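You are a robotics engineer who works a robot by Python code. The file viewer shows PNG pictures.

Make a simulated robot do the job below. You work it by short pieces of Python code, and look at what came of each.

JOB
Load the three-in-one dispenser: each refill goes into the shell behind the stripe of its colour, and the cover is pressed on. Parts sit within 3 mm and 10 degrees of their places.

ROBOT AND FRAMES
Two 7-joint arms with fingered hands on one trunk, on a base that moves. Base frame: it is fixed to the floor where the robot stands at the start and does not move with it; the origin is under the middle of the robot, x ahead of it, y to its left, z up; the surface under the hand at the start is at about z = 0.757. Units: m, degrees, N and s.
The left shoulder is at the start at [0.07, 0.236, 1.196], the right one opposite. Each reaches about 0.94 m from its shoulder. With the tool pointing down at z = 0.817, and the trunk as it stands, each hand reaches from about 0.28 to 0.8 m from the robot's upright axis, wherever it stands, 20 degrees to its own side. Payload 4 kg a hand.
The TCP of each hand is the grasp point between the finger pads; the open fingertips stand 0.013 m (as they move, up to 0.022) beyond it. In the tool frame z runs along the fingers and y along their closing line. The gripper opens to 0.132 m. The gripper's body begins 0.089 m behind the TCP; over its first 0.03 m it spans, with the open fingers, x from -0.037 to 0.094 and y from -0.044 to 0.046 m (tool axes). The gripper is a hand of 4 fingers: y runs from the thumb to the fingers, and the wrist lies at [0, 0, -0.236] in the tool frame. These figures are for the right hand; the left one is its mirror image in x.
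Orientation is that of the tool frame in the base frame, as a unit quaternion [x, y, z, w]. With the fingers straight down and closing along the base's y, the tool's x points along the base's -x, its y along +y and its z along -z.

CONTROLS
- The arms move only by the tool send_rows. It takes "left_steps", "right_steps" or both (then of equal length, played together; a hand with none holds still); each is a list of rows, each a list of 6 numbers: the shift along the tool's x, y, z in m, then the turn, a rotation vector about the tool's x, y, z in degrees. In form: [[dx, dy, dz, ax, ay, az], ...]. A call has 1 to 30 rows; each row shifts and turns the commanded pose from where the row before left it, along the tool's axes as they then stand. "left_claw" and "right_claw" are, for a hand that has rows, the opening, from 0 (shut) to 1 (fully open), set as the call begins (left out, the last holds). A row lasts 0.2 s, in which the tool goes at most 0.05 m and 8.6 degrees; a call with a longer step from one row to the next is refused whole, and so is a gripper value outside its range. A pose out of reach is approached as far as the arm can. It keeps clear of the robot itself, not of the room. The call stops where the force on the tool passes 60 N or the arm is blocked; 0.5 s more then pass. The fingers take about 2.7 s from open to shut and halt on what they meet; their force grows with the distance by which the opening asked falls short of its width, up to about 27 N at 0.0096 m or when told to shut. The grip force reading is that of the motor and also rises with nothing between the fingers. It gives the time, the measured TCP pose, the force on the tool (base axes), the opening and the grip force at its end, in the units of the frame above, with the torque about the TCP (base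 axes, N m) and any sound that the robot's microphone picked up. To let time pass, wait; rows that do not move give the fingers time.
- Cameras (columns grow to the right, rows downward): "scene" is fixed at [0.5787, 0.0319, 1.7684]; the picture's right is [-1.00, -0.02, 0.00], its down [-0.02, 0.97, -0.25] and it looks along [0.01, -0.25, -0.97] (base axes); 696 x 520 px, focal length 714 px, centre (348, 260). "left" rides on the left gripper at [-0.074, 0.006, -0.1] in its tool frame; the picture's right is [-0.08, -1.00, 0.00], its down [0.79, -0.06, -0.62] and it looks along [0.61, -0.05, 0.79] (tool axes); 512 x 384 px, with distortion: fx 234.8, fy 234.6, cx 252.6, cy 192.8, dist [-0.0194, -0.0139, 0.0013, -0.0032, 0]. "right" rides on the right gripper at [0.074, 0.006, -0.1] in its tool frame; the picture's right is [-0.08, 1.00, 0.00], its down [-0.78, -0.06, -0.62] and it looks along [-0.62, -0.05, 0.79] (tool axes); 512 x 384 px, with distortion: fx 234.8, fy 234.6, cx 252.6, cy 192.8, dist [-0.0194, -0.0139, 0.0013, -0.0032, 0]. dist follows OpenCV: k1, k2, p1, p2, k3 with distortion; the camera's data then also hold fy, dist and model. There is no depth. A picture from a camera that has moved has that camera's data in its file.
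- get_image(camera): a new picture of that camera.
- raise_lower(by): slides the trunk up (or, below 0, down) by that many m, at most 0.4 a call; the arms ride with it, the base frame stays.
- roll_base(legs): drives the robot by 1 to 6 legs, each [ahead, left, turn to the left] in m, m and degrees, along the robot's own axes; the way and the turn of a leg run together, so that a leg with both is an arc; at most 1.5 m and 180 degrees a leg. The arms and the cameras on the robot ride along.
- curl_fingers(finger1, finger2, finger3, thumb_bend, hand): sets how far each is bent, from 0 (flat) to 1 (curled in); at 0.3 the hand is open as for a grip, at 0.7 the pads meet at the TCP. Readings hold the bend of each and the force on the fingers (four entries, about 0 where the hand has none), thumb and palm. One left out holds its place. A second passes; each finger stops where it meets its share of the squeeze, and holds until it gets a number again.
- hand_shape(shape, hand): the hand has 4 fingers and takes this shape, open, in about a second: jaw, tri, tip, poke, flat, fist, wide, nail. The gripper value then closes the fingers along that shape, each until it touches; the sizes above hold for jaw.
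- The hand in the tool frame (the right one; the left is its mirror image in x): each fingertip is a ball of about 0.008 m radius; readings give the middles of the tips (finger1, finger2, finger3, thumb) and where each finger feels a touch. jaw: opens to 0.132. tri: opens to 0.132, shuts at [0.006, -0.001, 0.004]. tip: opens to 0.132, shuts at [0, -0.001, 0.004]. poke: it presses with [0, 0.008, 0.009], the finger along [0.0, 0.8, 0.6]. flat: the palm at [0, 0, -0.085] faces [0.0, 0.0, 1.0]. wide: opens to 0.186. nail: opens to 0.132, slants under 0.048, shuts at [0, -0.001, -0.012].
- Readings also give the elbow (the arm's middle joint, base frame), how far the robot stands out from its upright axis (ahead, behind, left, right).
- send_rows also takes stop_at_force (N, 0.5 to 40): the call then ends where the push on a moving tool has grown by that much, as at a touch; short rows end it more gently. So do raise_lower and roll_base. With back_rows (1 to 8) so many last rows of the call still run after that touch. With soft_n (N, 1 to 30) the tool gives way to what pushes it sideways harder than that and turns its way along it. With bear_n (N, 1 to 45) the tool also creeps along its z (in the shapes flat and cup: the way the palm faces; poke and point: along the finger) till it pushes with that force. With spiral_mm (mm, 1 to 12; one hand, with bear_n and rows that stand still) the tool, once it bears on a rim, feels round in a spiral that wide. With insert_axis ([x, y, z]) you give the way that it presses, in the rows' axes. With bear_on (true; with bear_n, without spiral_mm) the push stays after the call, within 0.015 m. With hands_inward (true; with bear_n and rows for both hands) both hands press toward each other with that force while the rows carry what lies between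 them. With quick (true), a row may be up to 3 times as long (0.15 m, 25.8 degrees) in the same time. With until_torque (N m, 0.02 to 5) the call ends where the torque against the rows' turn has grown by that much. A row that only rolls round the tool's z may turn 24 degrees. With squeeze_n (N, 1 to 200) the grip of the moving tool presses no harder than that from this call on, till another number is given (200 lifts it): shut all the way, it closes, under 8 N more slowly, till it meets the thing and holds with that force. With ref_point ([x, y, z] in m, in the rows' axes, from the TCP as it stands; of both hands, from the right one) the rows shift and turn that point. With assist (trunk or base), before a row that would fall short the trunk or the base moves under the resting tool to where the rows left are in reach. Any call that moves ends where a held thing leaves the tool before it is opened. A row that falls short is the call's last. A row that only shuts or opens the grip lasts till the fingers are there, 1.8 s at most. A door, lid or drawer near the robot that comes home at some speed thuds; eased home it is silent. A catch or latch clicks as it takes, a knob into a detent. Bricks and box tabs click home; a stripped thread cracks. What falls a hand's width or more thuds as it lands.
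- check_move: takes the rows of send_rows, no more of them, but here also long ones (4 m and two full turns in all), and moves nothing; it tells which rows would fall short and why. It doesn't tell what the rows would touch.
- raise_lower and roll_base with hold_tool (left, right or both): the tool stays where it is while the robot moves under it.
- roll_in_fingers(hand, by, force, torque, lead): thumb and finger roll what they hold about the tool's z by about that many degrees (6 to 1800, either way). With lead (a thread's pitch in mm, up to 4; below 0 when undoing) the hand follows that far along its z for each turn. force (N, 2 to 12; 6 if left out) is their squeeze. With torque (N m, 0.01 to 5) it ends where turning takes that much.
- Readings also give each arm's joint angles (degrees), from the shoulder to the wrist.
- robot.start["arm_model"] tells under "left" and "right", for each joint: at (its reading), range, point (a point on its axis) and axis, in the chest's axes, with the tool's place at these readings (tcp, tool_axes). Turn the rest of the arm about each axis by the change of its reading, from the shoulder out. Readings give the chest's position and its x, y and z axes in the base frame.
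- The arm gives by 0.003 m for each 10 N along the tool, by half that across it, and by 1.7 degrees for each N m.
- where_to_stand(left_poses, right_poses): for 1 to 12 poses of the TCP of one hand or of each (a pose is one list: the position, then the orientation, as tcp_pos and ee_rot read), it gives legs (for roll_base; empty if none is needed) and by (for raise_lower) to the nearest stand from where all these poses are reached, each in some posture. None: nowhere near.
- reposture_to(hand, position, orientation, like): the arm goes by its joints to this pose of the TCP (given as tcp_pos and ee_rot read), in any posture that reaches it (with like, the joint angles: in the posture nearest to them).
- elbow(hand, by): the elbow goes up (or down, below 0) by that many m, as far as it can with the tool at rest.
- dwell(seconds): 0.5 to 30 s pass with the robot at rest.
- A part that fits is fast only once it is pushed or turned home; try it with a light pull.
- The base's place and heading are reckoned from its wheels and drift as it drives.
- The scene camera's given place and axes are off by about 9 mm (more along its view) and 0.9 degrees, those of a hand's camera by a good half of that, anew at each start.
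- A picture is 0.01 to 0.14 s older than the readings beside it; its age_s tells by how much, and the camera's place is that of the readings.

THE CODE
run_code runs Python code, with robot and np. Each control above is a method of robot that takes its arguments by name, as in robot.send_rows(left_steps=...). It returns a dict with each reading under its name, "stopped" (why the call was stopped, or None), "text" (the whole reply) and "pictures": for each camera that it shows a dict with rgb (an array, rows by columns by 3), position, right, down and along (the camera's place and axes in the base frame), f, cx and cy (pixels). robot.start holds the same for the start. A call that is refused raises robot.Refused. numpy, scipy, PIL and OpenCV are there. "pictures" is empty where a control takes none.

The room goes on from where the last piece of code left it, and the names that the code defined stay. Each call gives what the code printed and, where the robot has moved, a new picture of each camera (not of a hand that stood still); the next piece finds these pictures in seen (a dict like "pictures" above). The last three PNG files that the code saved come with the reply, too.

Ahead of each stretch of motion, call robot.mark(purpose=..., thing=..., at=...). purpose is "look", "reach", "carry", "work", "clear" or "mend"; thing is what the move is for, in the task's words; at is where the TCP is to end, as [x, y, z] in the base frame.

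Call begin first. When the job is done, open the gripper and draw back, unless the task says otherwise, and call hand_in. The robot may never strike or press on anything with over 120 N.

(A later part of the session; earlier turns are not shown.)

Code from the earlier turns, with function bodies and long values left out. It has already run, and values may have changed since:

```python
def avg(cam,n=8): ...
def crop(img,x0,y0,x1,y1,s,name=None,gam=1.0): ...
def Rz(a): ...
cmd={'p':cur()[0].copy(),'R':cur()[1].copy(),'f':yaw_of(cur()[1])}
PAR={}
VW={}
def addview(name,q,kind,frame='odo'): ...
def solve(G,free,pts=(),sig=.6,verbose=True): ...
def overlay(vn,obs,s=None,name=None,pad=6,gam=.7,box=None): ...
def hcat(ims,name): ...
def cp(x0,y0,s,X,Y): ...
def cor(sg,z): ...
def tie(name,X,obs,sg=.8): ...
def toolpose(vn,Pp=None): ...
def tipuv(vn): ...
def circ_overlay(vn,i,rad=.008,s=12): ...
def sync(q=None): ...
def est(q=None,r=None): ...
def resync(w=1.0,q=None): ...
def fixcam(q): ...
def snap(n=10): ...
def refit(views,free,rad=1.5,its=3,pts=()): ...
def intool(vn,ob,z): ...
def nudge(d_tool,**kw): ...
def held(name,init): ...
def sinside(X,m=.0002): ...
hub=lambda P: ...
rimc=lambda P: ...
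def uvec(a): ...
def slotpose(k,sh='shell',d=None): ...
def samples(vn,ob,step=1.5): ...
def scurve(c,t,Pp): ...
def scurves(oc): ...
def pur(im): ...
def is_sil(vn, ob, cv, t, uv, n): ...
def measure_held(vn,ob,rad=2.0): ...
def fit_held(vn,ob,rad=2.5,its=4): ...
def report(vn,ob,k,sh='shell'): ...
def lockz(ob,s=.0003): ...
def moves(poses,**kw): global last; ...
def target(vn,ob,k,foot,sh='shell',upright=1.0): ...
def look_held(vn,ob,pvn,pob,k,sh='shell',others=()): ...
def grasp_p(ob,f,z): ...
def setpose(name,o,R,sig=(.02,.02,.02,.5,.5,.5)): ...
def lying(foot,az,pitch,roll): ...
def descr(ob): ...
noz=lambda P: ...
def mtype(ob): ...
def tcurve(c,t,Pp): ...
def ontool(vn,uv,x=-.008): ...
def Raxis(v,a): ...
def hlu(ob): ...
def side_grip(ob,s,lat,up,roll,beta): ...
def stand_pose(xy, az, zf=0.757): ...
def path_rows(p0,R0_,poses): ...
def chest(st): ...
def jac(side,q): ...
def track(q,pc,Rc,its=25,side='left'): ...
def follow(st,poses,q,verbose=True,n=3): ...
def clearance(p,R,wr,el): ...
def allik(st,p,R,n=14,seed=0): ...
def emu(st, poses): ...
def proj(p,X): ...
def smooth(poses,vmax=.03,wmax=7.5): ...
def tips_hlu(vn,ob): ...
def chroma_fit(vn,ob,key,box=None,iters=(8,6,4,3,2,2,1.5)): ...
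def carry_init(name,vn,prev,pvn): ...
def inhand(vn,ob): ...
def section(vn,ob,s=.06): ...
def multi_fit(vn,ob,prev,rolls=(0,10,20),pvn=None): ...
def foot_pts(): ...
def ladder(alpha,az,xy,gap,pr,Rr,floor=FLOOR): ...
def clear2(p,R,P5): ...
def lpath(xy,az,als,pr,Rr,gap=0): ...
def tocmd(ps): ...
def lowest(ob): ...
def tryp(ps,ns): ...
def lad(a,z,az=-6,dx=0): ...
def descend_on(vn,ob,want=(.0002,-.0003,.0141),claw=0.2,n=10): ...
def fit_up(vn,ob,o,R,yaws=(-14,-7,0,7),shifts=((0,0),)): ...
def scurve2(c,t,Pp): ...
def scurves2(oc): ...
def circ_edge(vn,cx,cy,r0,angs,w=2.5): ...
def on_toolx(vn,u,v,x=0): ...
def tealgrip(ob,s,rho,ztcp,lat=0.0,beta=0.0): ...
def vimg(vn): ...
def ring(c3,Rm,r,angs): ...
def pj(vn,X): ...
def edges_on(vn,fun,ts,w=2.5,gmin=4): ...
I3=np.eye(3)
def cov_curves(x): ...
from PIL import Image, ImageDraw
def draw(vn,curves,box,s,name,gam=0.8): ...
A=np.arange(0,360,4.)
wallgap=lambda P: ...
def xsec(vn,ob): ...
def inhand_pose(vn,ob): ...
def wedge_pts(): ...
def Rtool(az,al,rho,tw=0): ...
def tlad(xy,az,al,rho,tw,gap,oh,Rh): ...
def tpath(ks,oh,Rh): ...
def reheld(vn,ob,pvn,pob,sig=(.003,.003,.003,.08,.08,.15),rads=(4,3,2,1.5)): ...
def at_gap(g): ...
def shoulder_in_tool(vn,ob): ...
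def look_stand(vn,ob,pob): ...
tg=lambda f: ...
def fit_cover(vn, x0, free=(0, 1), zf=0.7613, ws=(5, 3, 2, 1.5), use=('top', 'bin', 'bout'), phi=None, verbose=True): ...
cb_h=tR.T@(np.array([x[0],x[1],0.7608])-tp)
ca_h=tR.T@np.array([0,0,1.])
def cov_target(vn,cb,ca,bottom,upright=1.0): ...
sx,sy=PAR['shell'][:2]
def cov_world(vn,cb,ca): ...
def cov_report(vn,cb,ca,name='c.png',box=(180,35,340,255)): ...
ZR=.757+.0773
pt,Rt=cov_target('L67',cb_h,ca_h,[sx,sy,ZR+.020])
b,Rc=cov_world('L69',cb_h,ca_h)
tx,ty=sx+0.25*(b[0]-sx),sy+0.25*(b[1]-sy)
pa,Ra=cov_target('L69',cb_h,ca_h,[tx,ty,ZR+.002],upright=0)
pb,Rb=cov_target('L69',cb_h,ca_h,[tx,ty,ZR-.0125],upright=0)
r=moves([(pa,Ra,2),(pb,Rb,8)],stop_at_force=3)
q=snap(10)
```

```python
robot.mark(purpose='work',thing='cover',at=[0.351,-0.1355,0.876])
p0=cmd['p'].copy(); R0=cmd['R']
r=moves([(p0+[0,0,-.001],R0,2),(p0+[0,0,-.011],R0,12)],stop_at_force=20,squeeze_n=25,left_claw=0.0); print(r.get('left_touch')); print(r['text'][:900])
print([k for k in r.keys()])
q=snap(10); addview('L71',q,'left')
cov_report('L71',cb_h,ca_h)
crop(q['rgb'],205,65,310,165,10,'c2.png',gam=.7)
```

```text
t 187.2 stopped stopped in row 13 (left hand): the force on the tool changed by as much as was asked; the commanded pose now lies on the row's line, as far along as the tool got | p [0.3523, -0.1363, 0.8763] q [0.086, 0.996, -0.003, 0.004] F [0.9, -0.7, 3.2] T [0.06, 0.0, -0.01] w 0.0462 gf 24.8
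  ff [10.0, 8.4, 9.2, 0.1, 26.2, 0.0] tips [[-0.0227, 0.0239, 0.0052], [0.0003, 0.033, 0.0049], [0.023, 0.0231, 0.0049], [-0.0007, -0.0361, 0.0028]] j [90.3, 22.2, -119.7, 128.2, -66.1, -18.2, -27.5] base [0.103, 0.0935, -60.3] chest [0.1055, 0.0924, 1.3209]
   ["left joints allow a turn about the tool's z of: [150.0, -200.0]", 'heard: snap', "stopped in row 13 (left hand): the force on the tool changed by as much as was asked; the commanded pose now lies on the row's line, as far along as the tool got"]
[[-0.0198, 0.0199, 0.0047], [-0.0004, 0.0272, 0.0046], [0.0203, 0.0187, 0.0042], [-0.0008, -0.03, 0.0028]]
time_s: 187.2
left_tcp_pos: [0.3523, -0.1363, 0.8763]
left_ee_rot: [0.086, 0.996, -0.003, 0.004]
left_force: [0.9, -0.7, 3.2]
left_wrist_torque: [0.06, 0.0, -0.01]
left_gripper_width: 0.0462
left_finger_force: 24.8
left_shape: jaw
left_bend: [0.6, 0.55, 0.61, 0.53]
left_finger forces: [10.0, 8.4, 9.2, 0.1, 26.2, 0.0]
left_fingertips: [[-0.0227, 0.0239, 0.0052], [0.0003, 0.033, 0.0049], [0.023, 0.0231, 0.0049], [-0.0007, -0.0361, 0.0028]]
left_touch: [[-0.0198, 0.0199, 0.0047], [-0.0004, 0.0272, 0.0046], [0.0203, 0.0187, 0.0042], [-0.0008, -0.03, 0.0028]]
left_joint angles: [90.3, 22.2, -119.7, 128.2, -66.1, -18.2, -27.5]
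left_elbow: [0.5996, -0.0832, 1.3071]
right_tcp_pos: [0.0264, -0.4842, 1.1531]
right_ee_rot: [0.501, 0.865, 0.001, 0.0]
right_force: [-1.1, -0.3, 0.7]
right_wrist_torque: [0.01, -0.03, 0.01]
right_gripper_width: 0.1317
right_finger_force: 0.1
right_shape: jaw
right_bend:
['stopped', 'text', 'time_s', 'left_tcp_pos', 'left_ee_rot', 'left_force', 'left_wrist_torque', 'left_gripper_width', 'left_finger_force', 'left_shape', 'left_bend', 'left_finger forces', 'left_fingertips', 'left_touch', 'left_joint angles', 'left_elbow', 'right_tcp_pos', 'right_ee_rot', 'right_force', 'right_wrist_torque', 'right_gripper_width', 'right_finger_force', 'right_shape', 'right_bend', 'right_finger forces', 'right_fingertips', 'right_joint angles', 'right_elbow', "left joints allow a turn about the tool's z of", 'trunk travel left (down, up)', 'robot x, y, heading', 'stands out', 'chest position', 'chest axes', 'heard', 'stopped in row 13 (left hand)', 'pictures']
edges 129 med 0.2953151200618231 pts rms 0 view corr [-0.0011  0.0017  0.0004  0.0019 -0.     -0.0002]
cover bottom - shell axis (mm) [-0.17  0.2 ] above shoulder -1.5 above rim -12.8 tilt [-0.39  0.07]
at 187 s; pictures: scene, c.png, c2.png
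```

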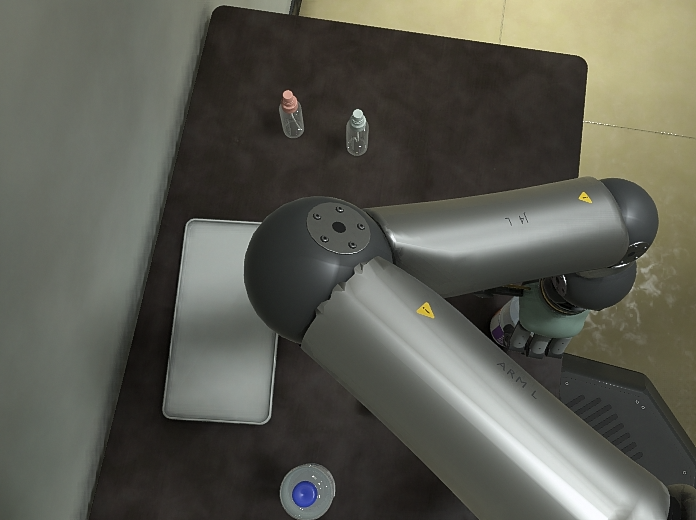

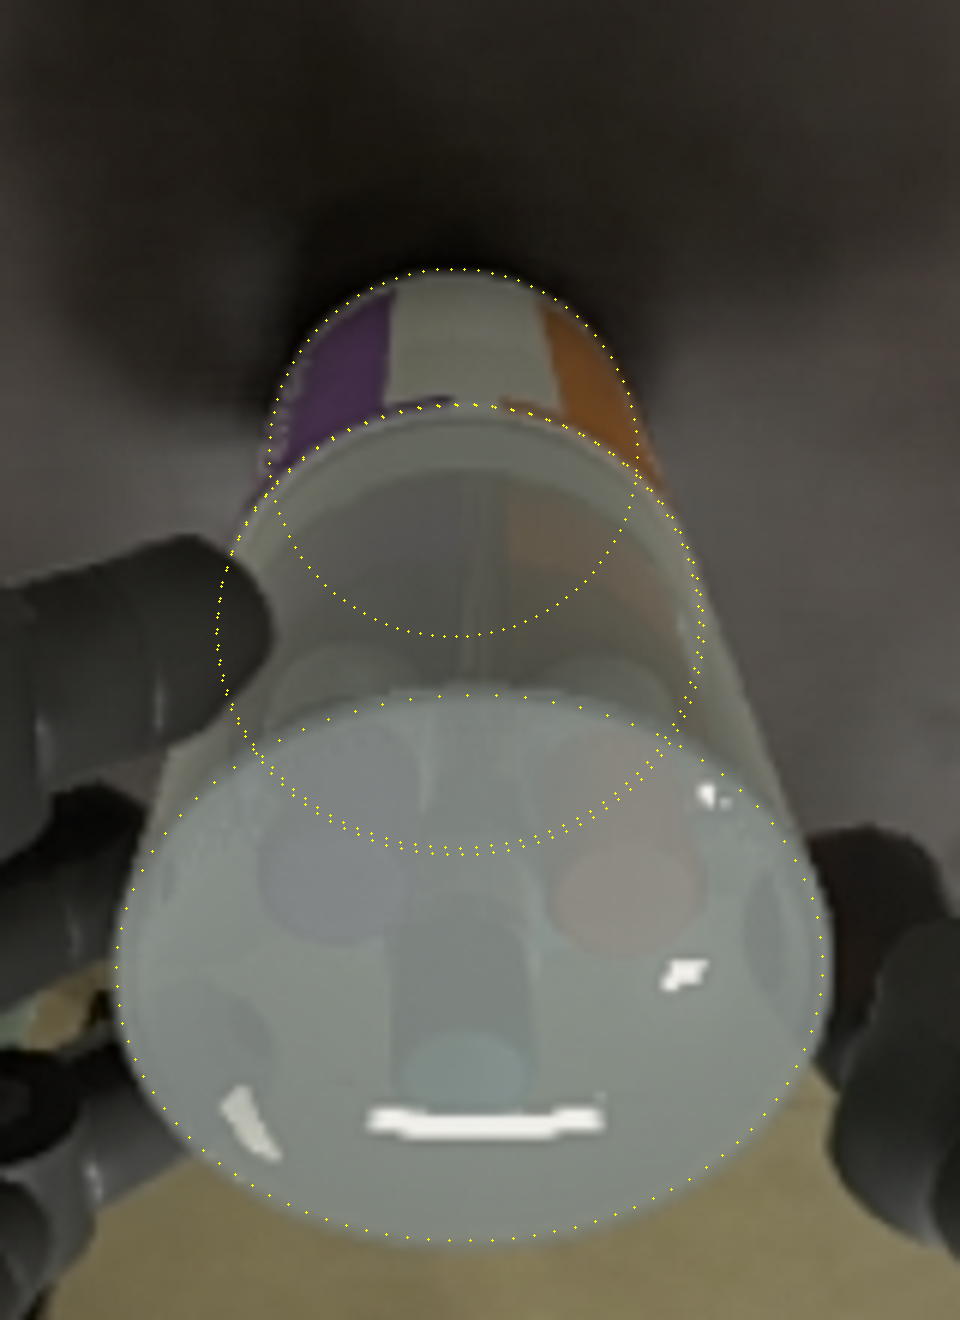

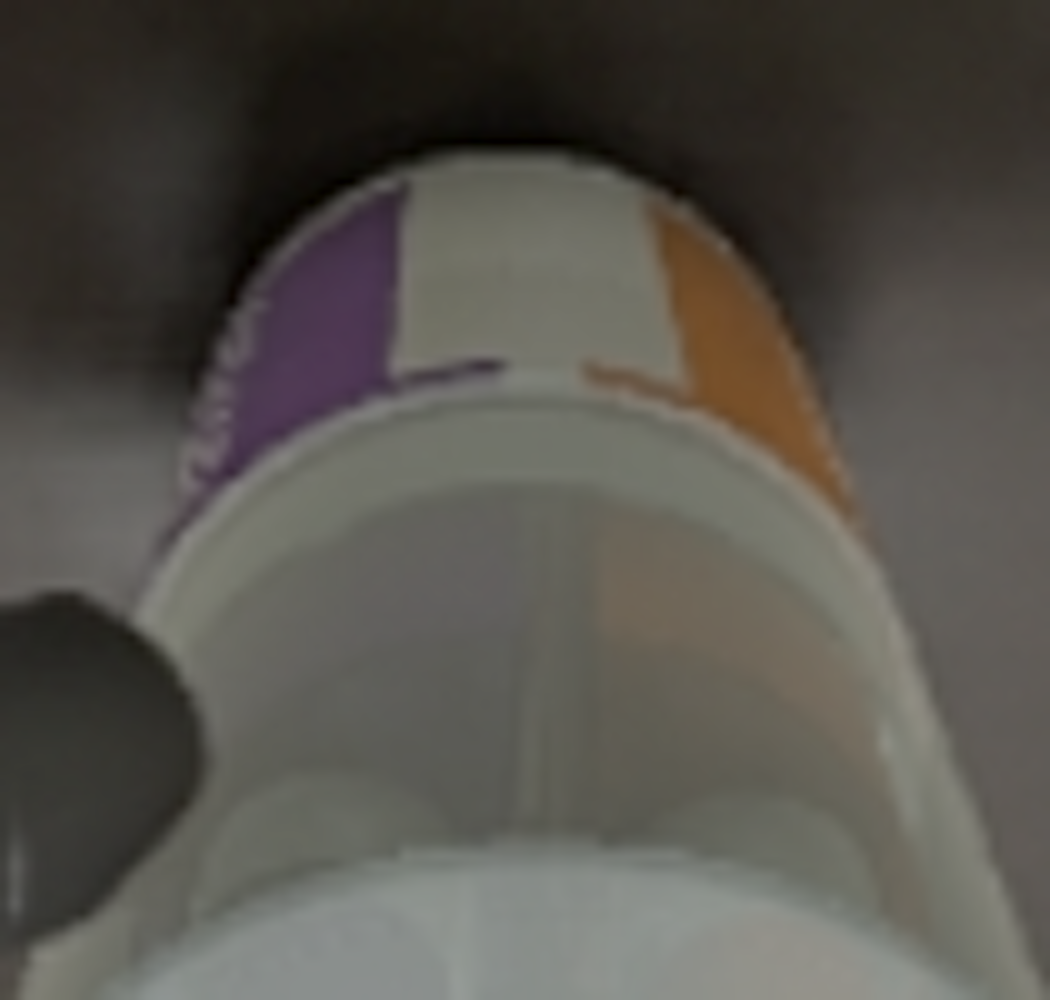

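```python
robot.mark(purpose='clear',thing='cover',at=[0.352,-0.136,0.99])
p0=cmd['p'].copy(); R0=cmd['R']
ps=[(p0,R0,3)]+[(p0+[0,0,z],R0,1) for z in (.006,.022,.046,.072,.095,.109,.114)]
r=moves(ps,left_claw=1.0); print(r.get('heard'), r.get('left_touch'))
q=snap(10); addview('L72',q,'left')
VW['L72']['occ']=['pin','oin','tin']
for rad in (2.5,1.5): refit({'L72':['shell']},['v_L72'],rad=rad,its=3)
sc=np.array([*PAR['shell'][:2],.757])
draw('L72',[ring(sc+[0,0,.066+.0662],I3,.0285,A),ring(sc,I3,.0285,A),ring(sc+[0,0,.066],I3,.0285,A)],(205,35,305,165),9,'c.png',gam=.7)
qr=avg('right',8); Image.fromarray(np.asarray(qr['rgb']).astype(np.uint8)).resize((1024,768),Image.BICUBIC).save('r.png')
```

```text
t 191.7 stopped None | p [0.3528, -0.1364, 0.9898] q [0.086, 0.996, -0.004, 0.004] F [1.0, -0.2, 0.0] T [0.0, 0.0, 0.0] w 0.1322 gf 0.0
  ff [0.0, 0.1, 0.0, 0.0, 0.0, 0.0] tips [[-0.0226, 0.0747, 0.0057], [0.0, 0.0742, 0.0051], [0.0227, 0.0743, 0.0055], [0.0001, -0.0756, 0.004]] j [107.4, 24.4, -112.4, 139.2, -68.7, -1.4, -18.1] base [0.103, 0.0935, -60.3] chest [0.1055, 0.092, 1.3222]
   ["left joints allow a turn about the tool's z of: [150.0, -190.0]"]
None None
edges 79 med 0.2879229390131221 pts rms 0
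edges 79 med 0.28775113258220597 pts rms 0
at 192 s; pictures: scene, left, c.png, r.png
```

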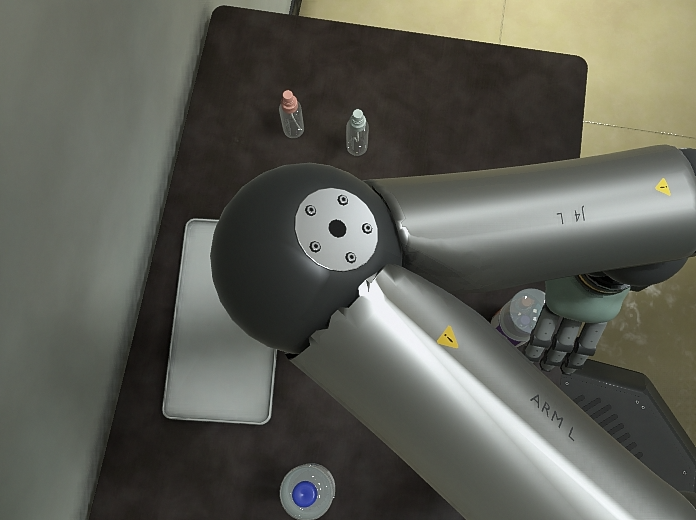

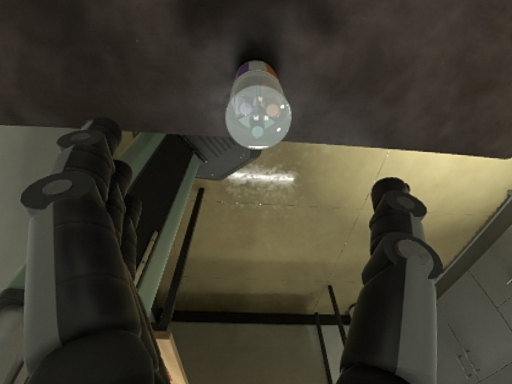

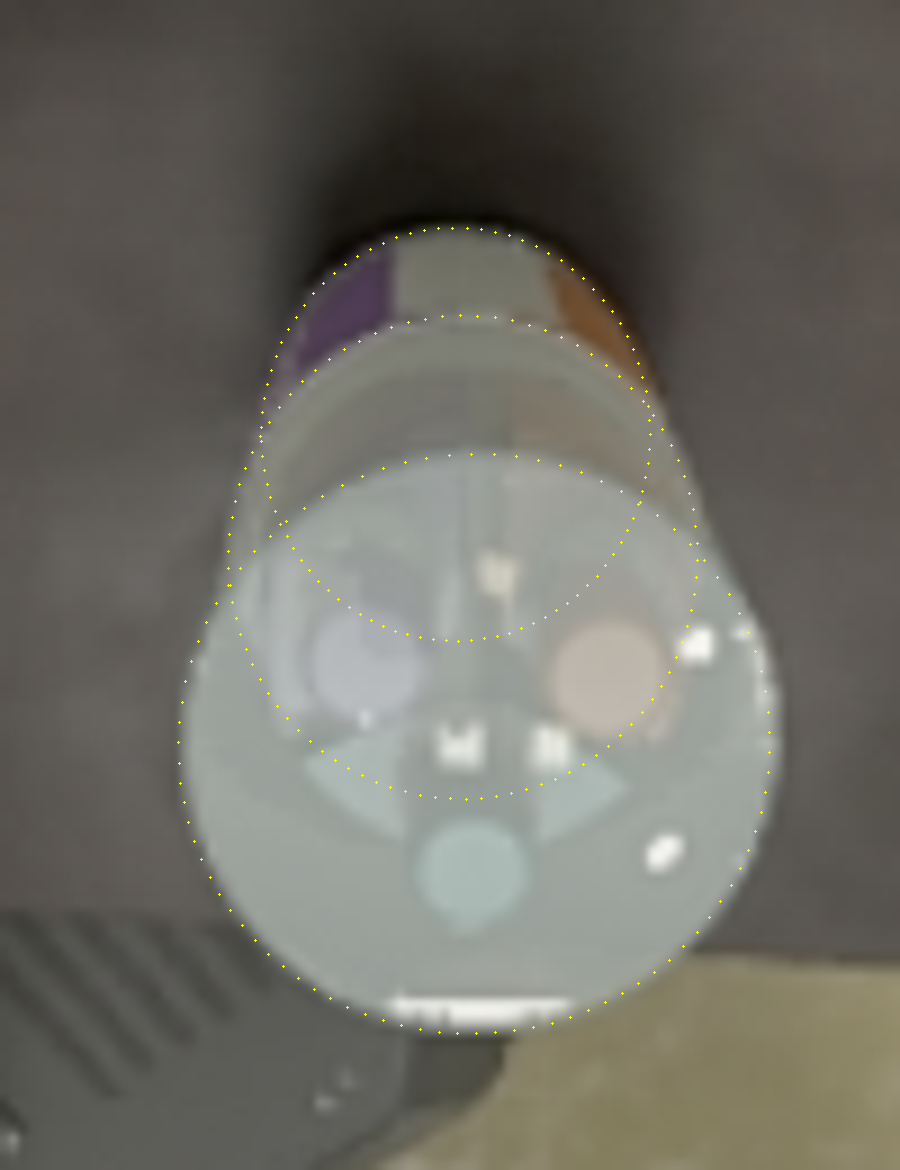

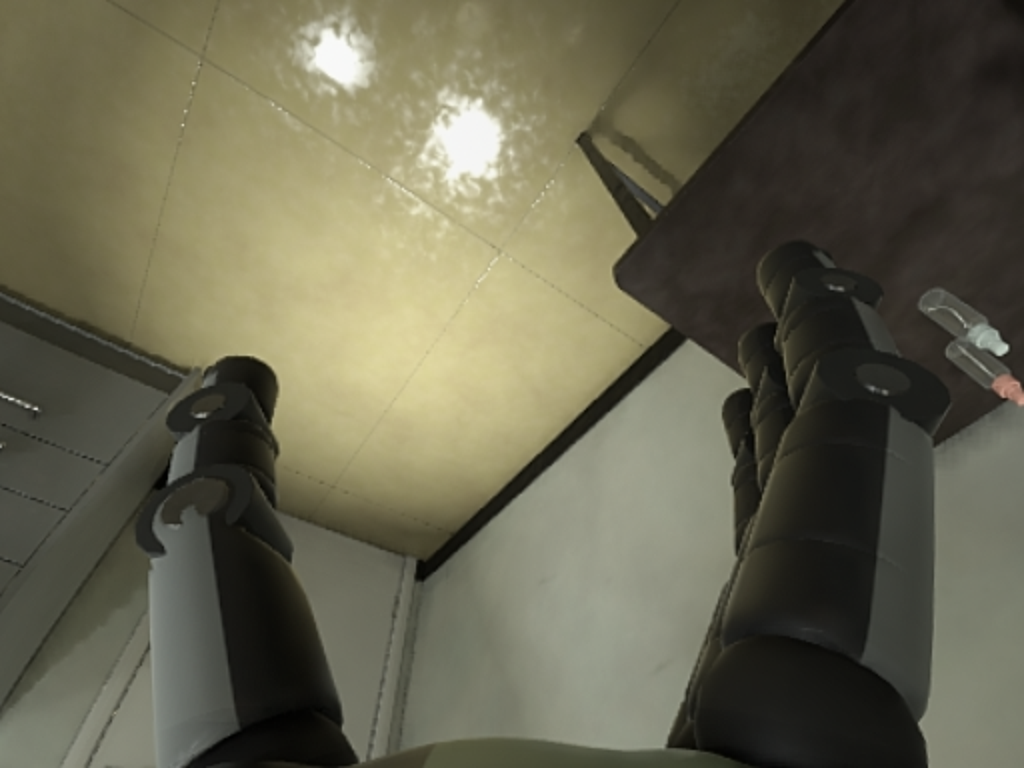

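Request:
hand_in()

```text
Handed in.
```

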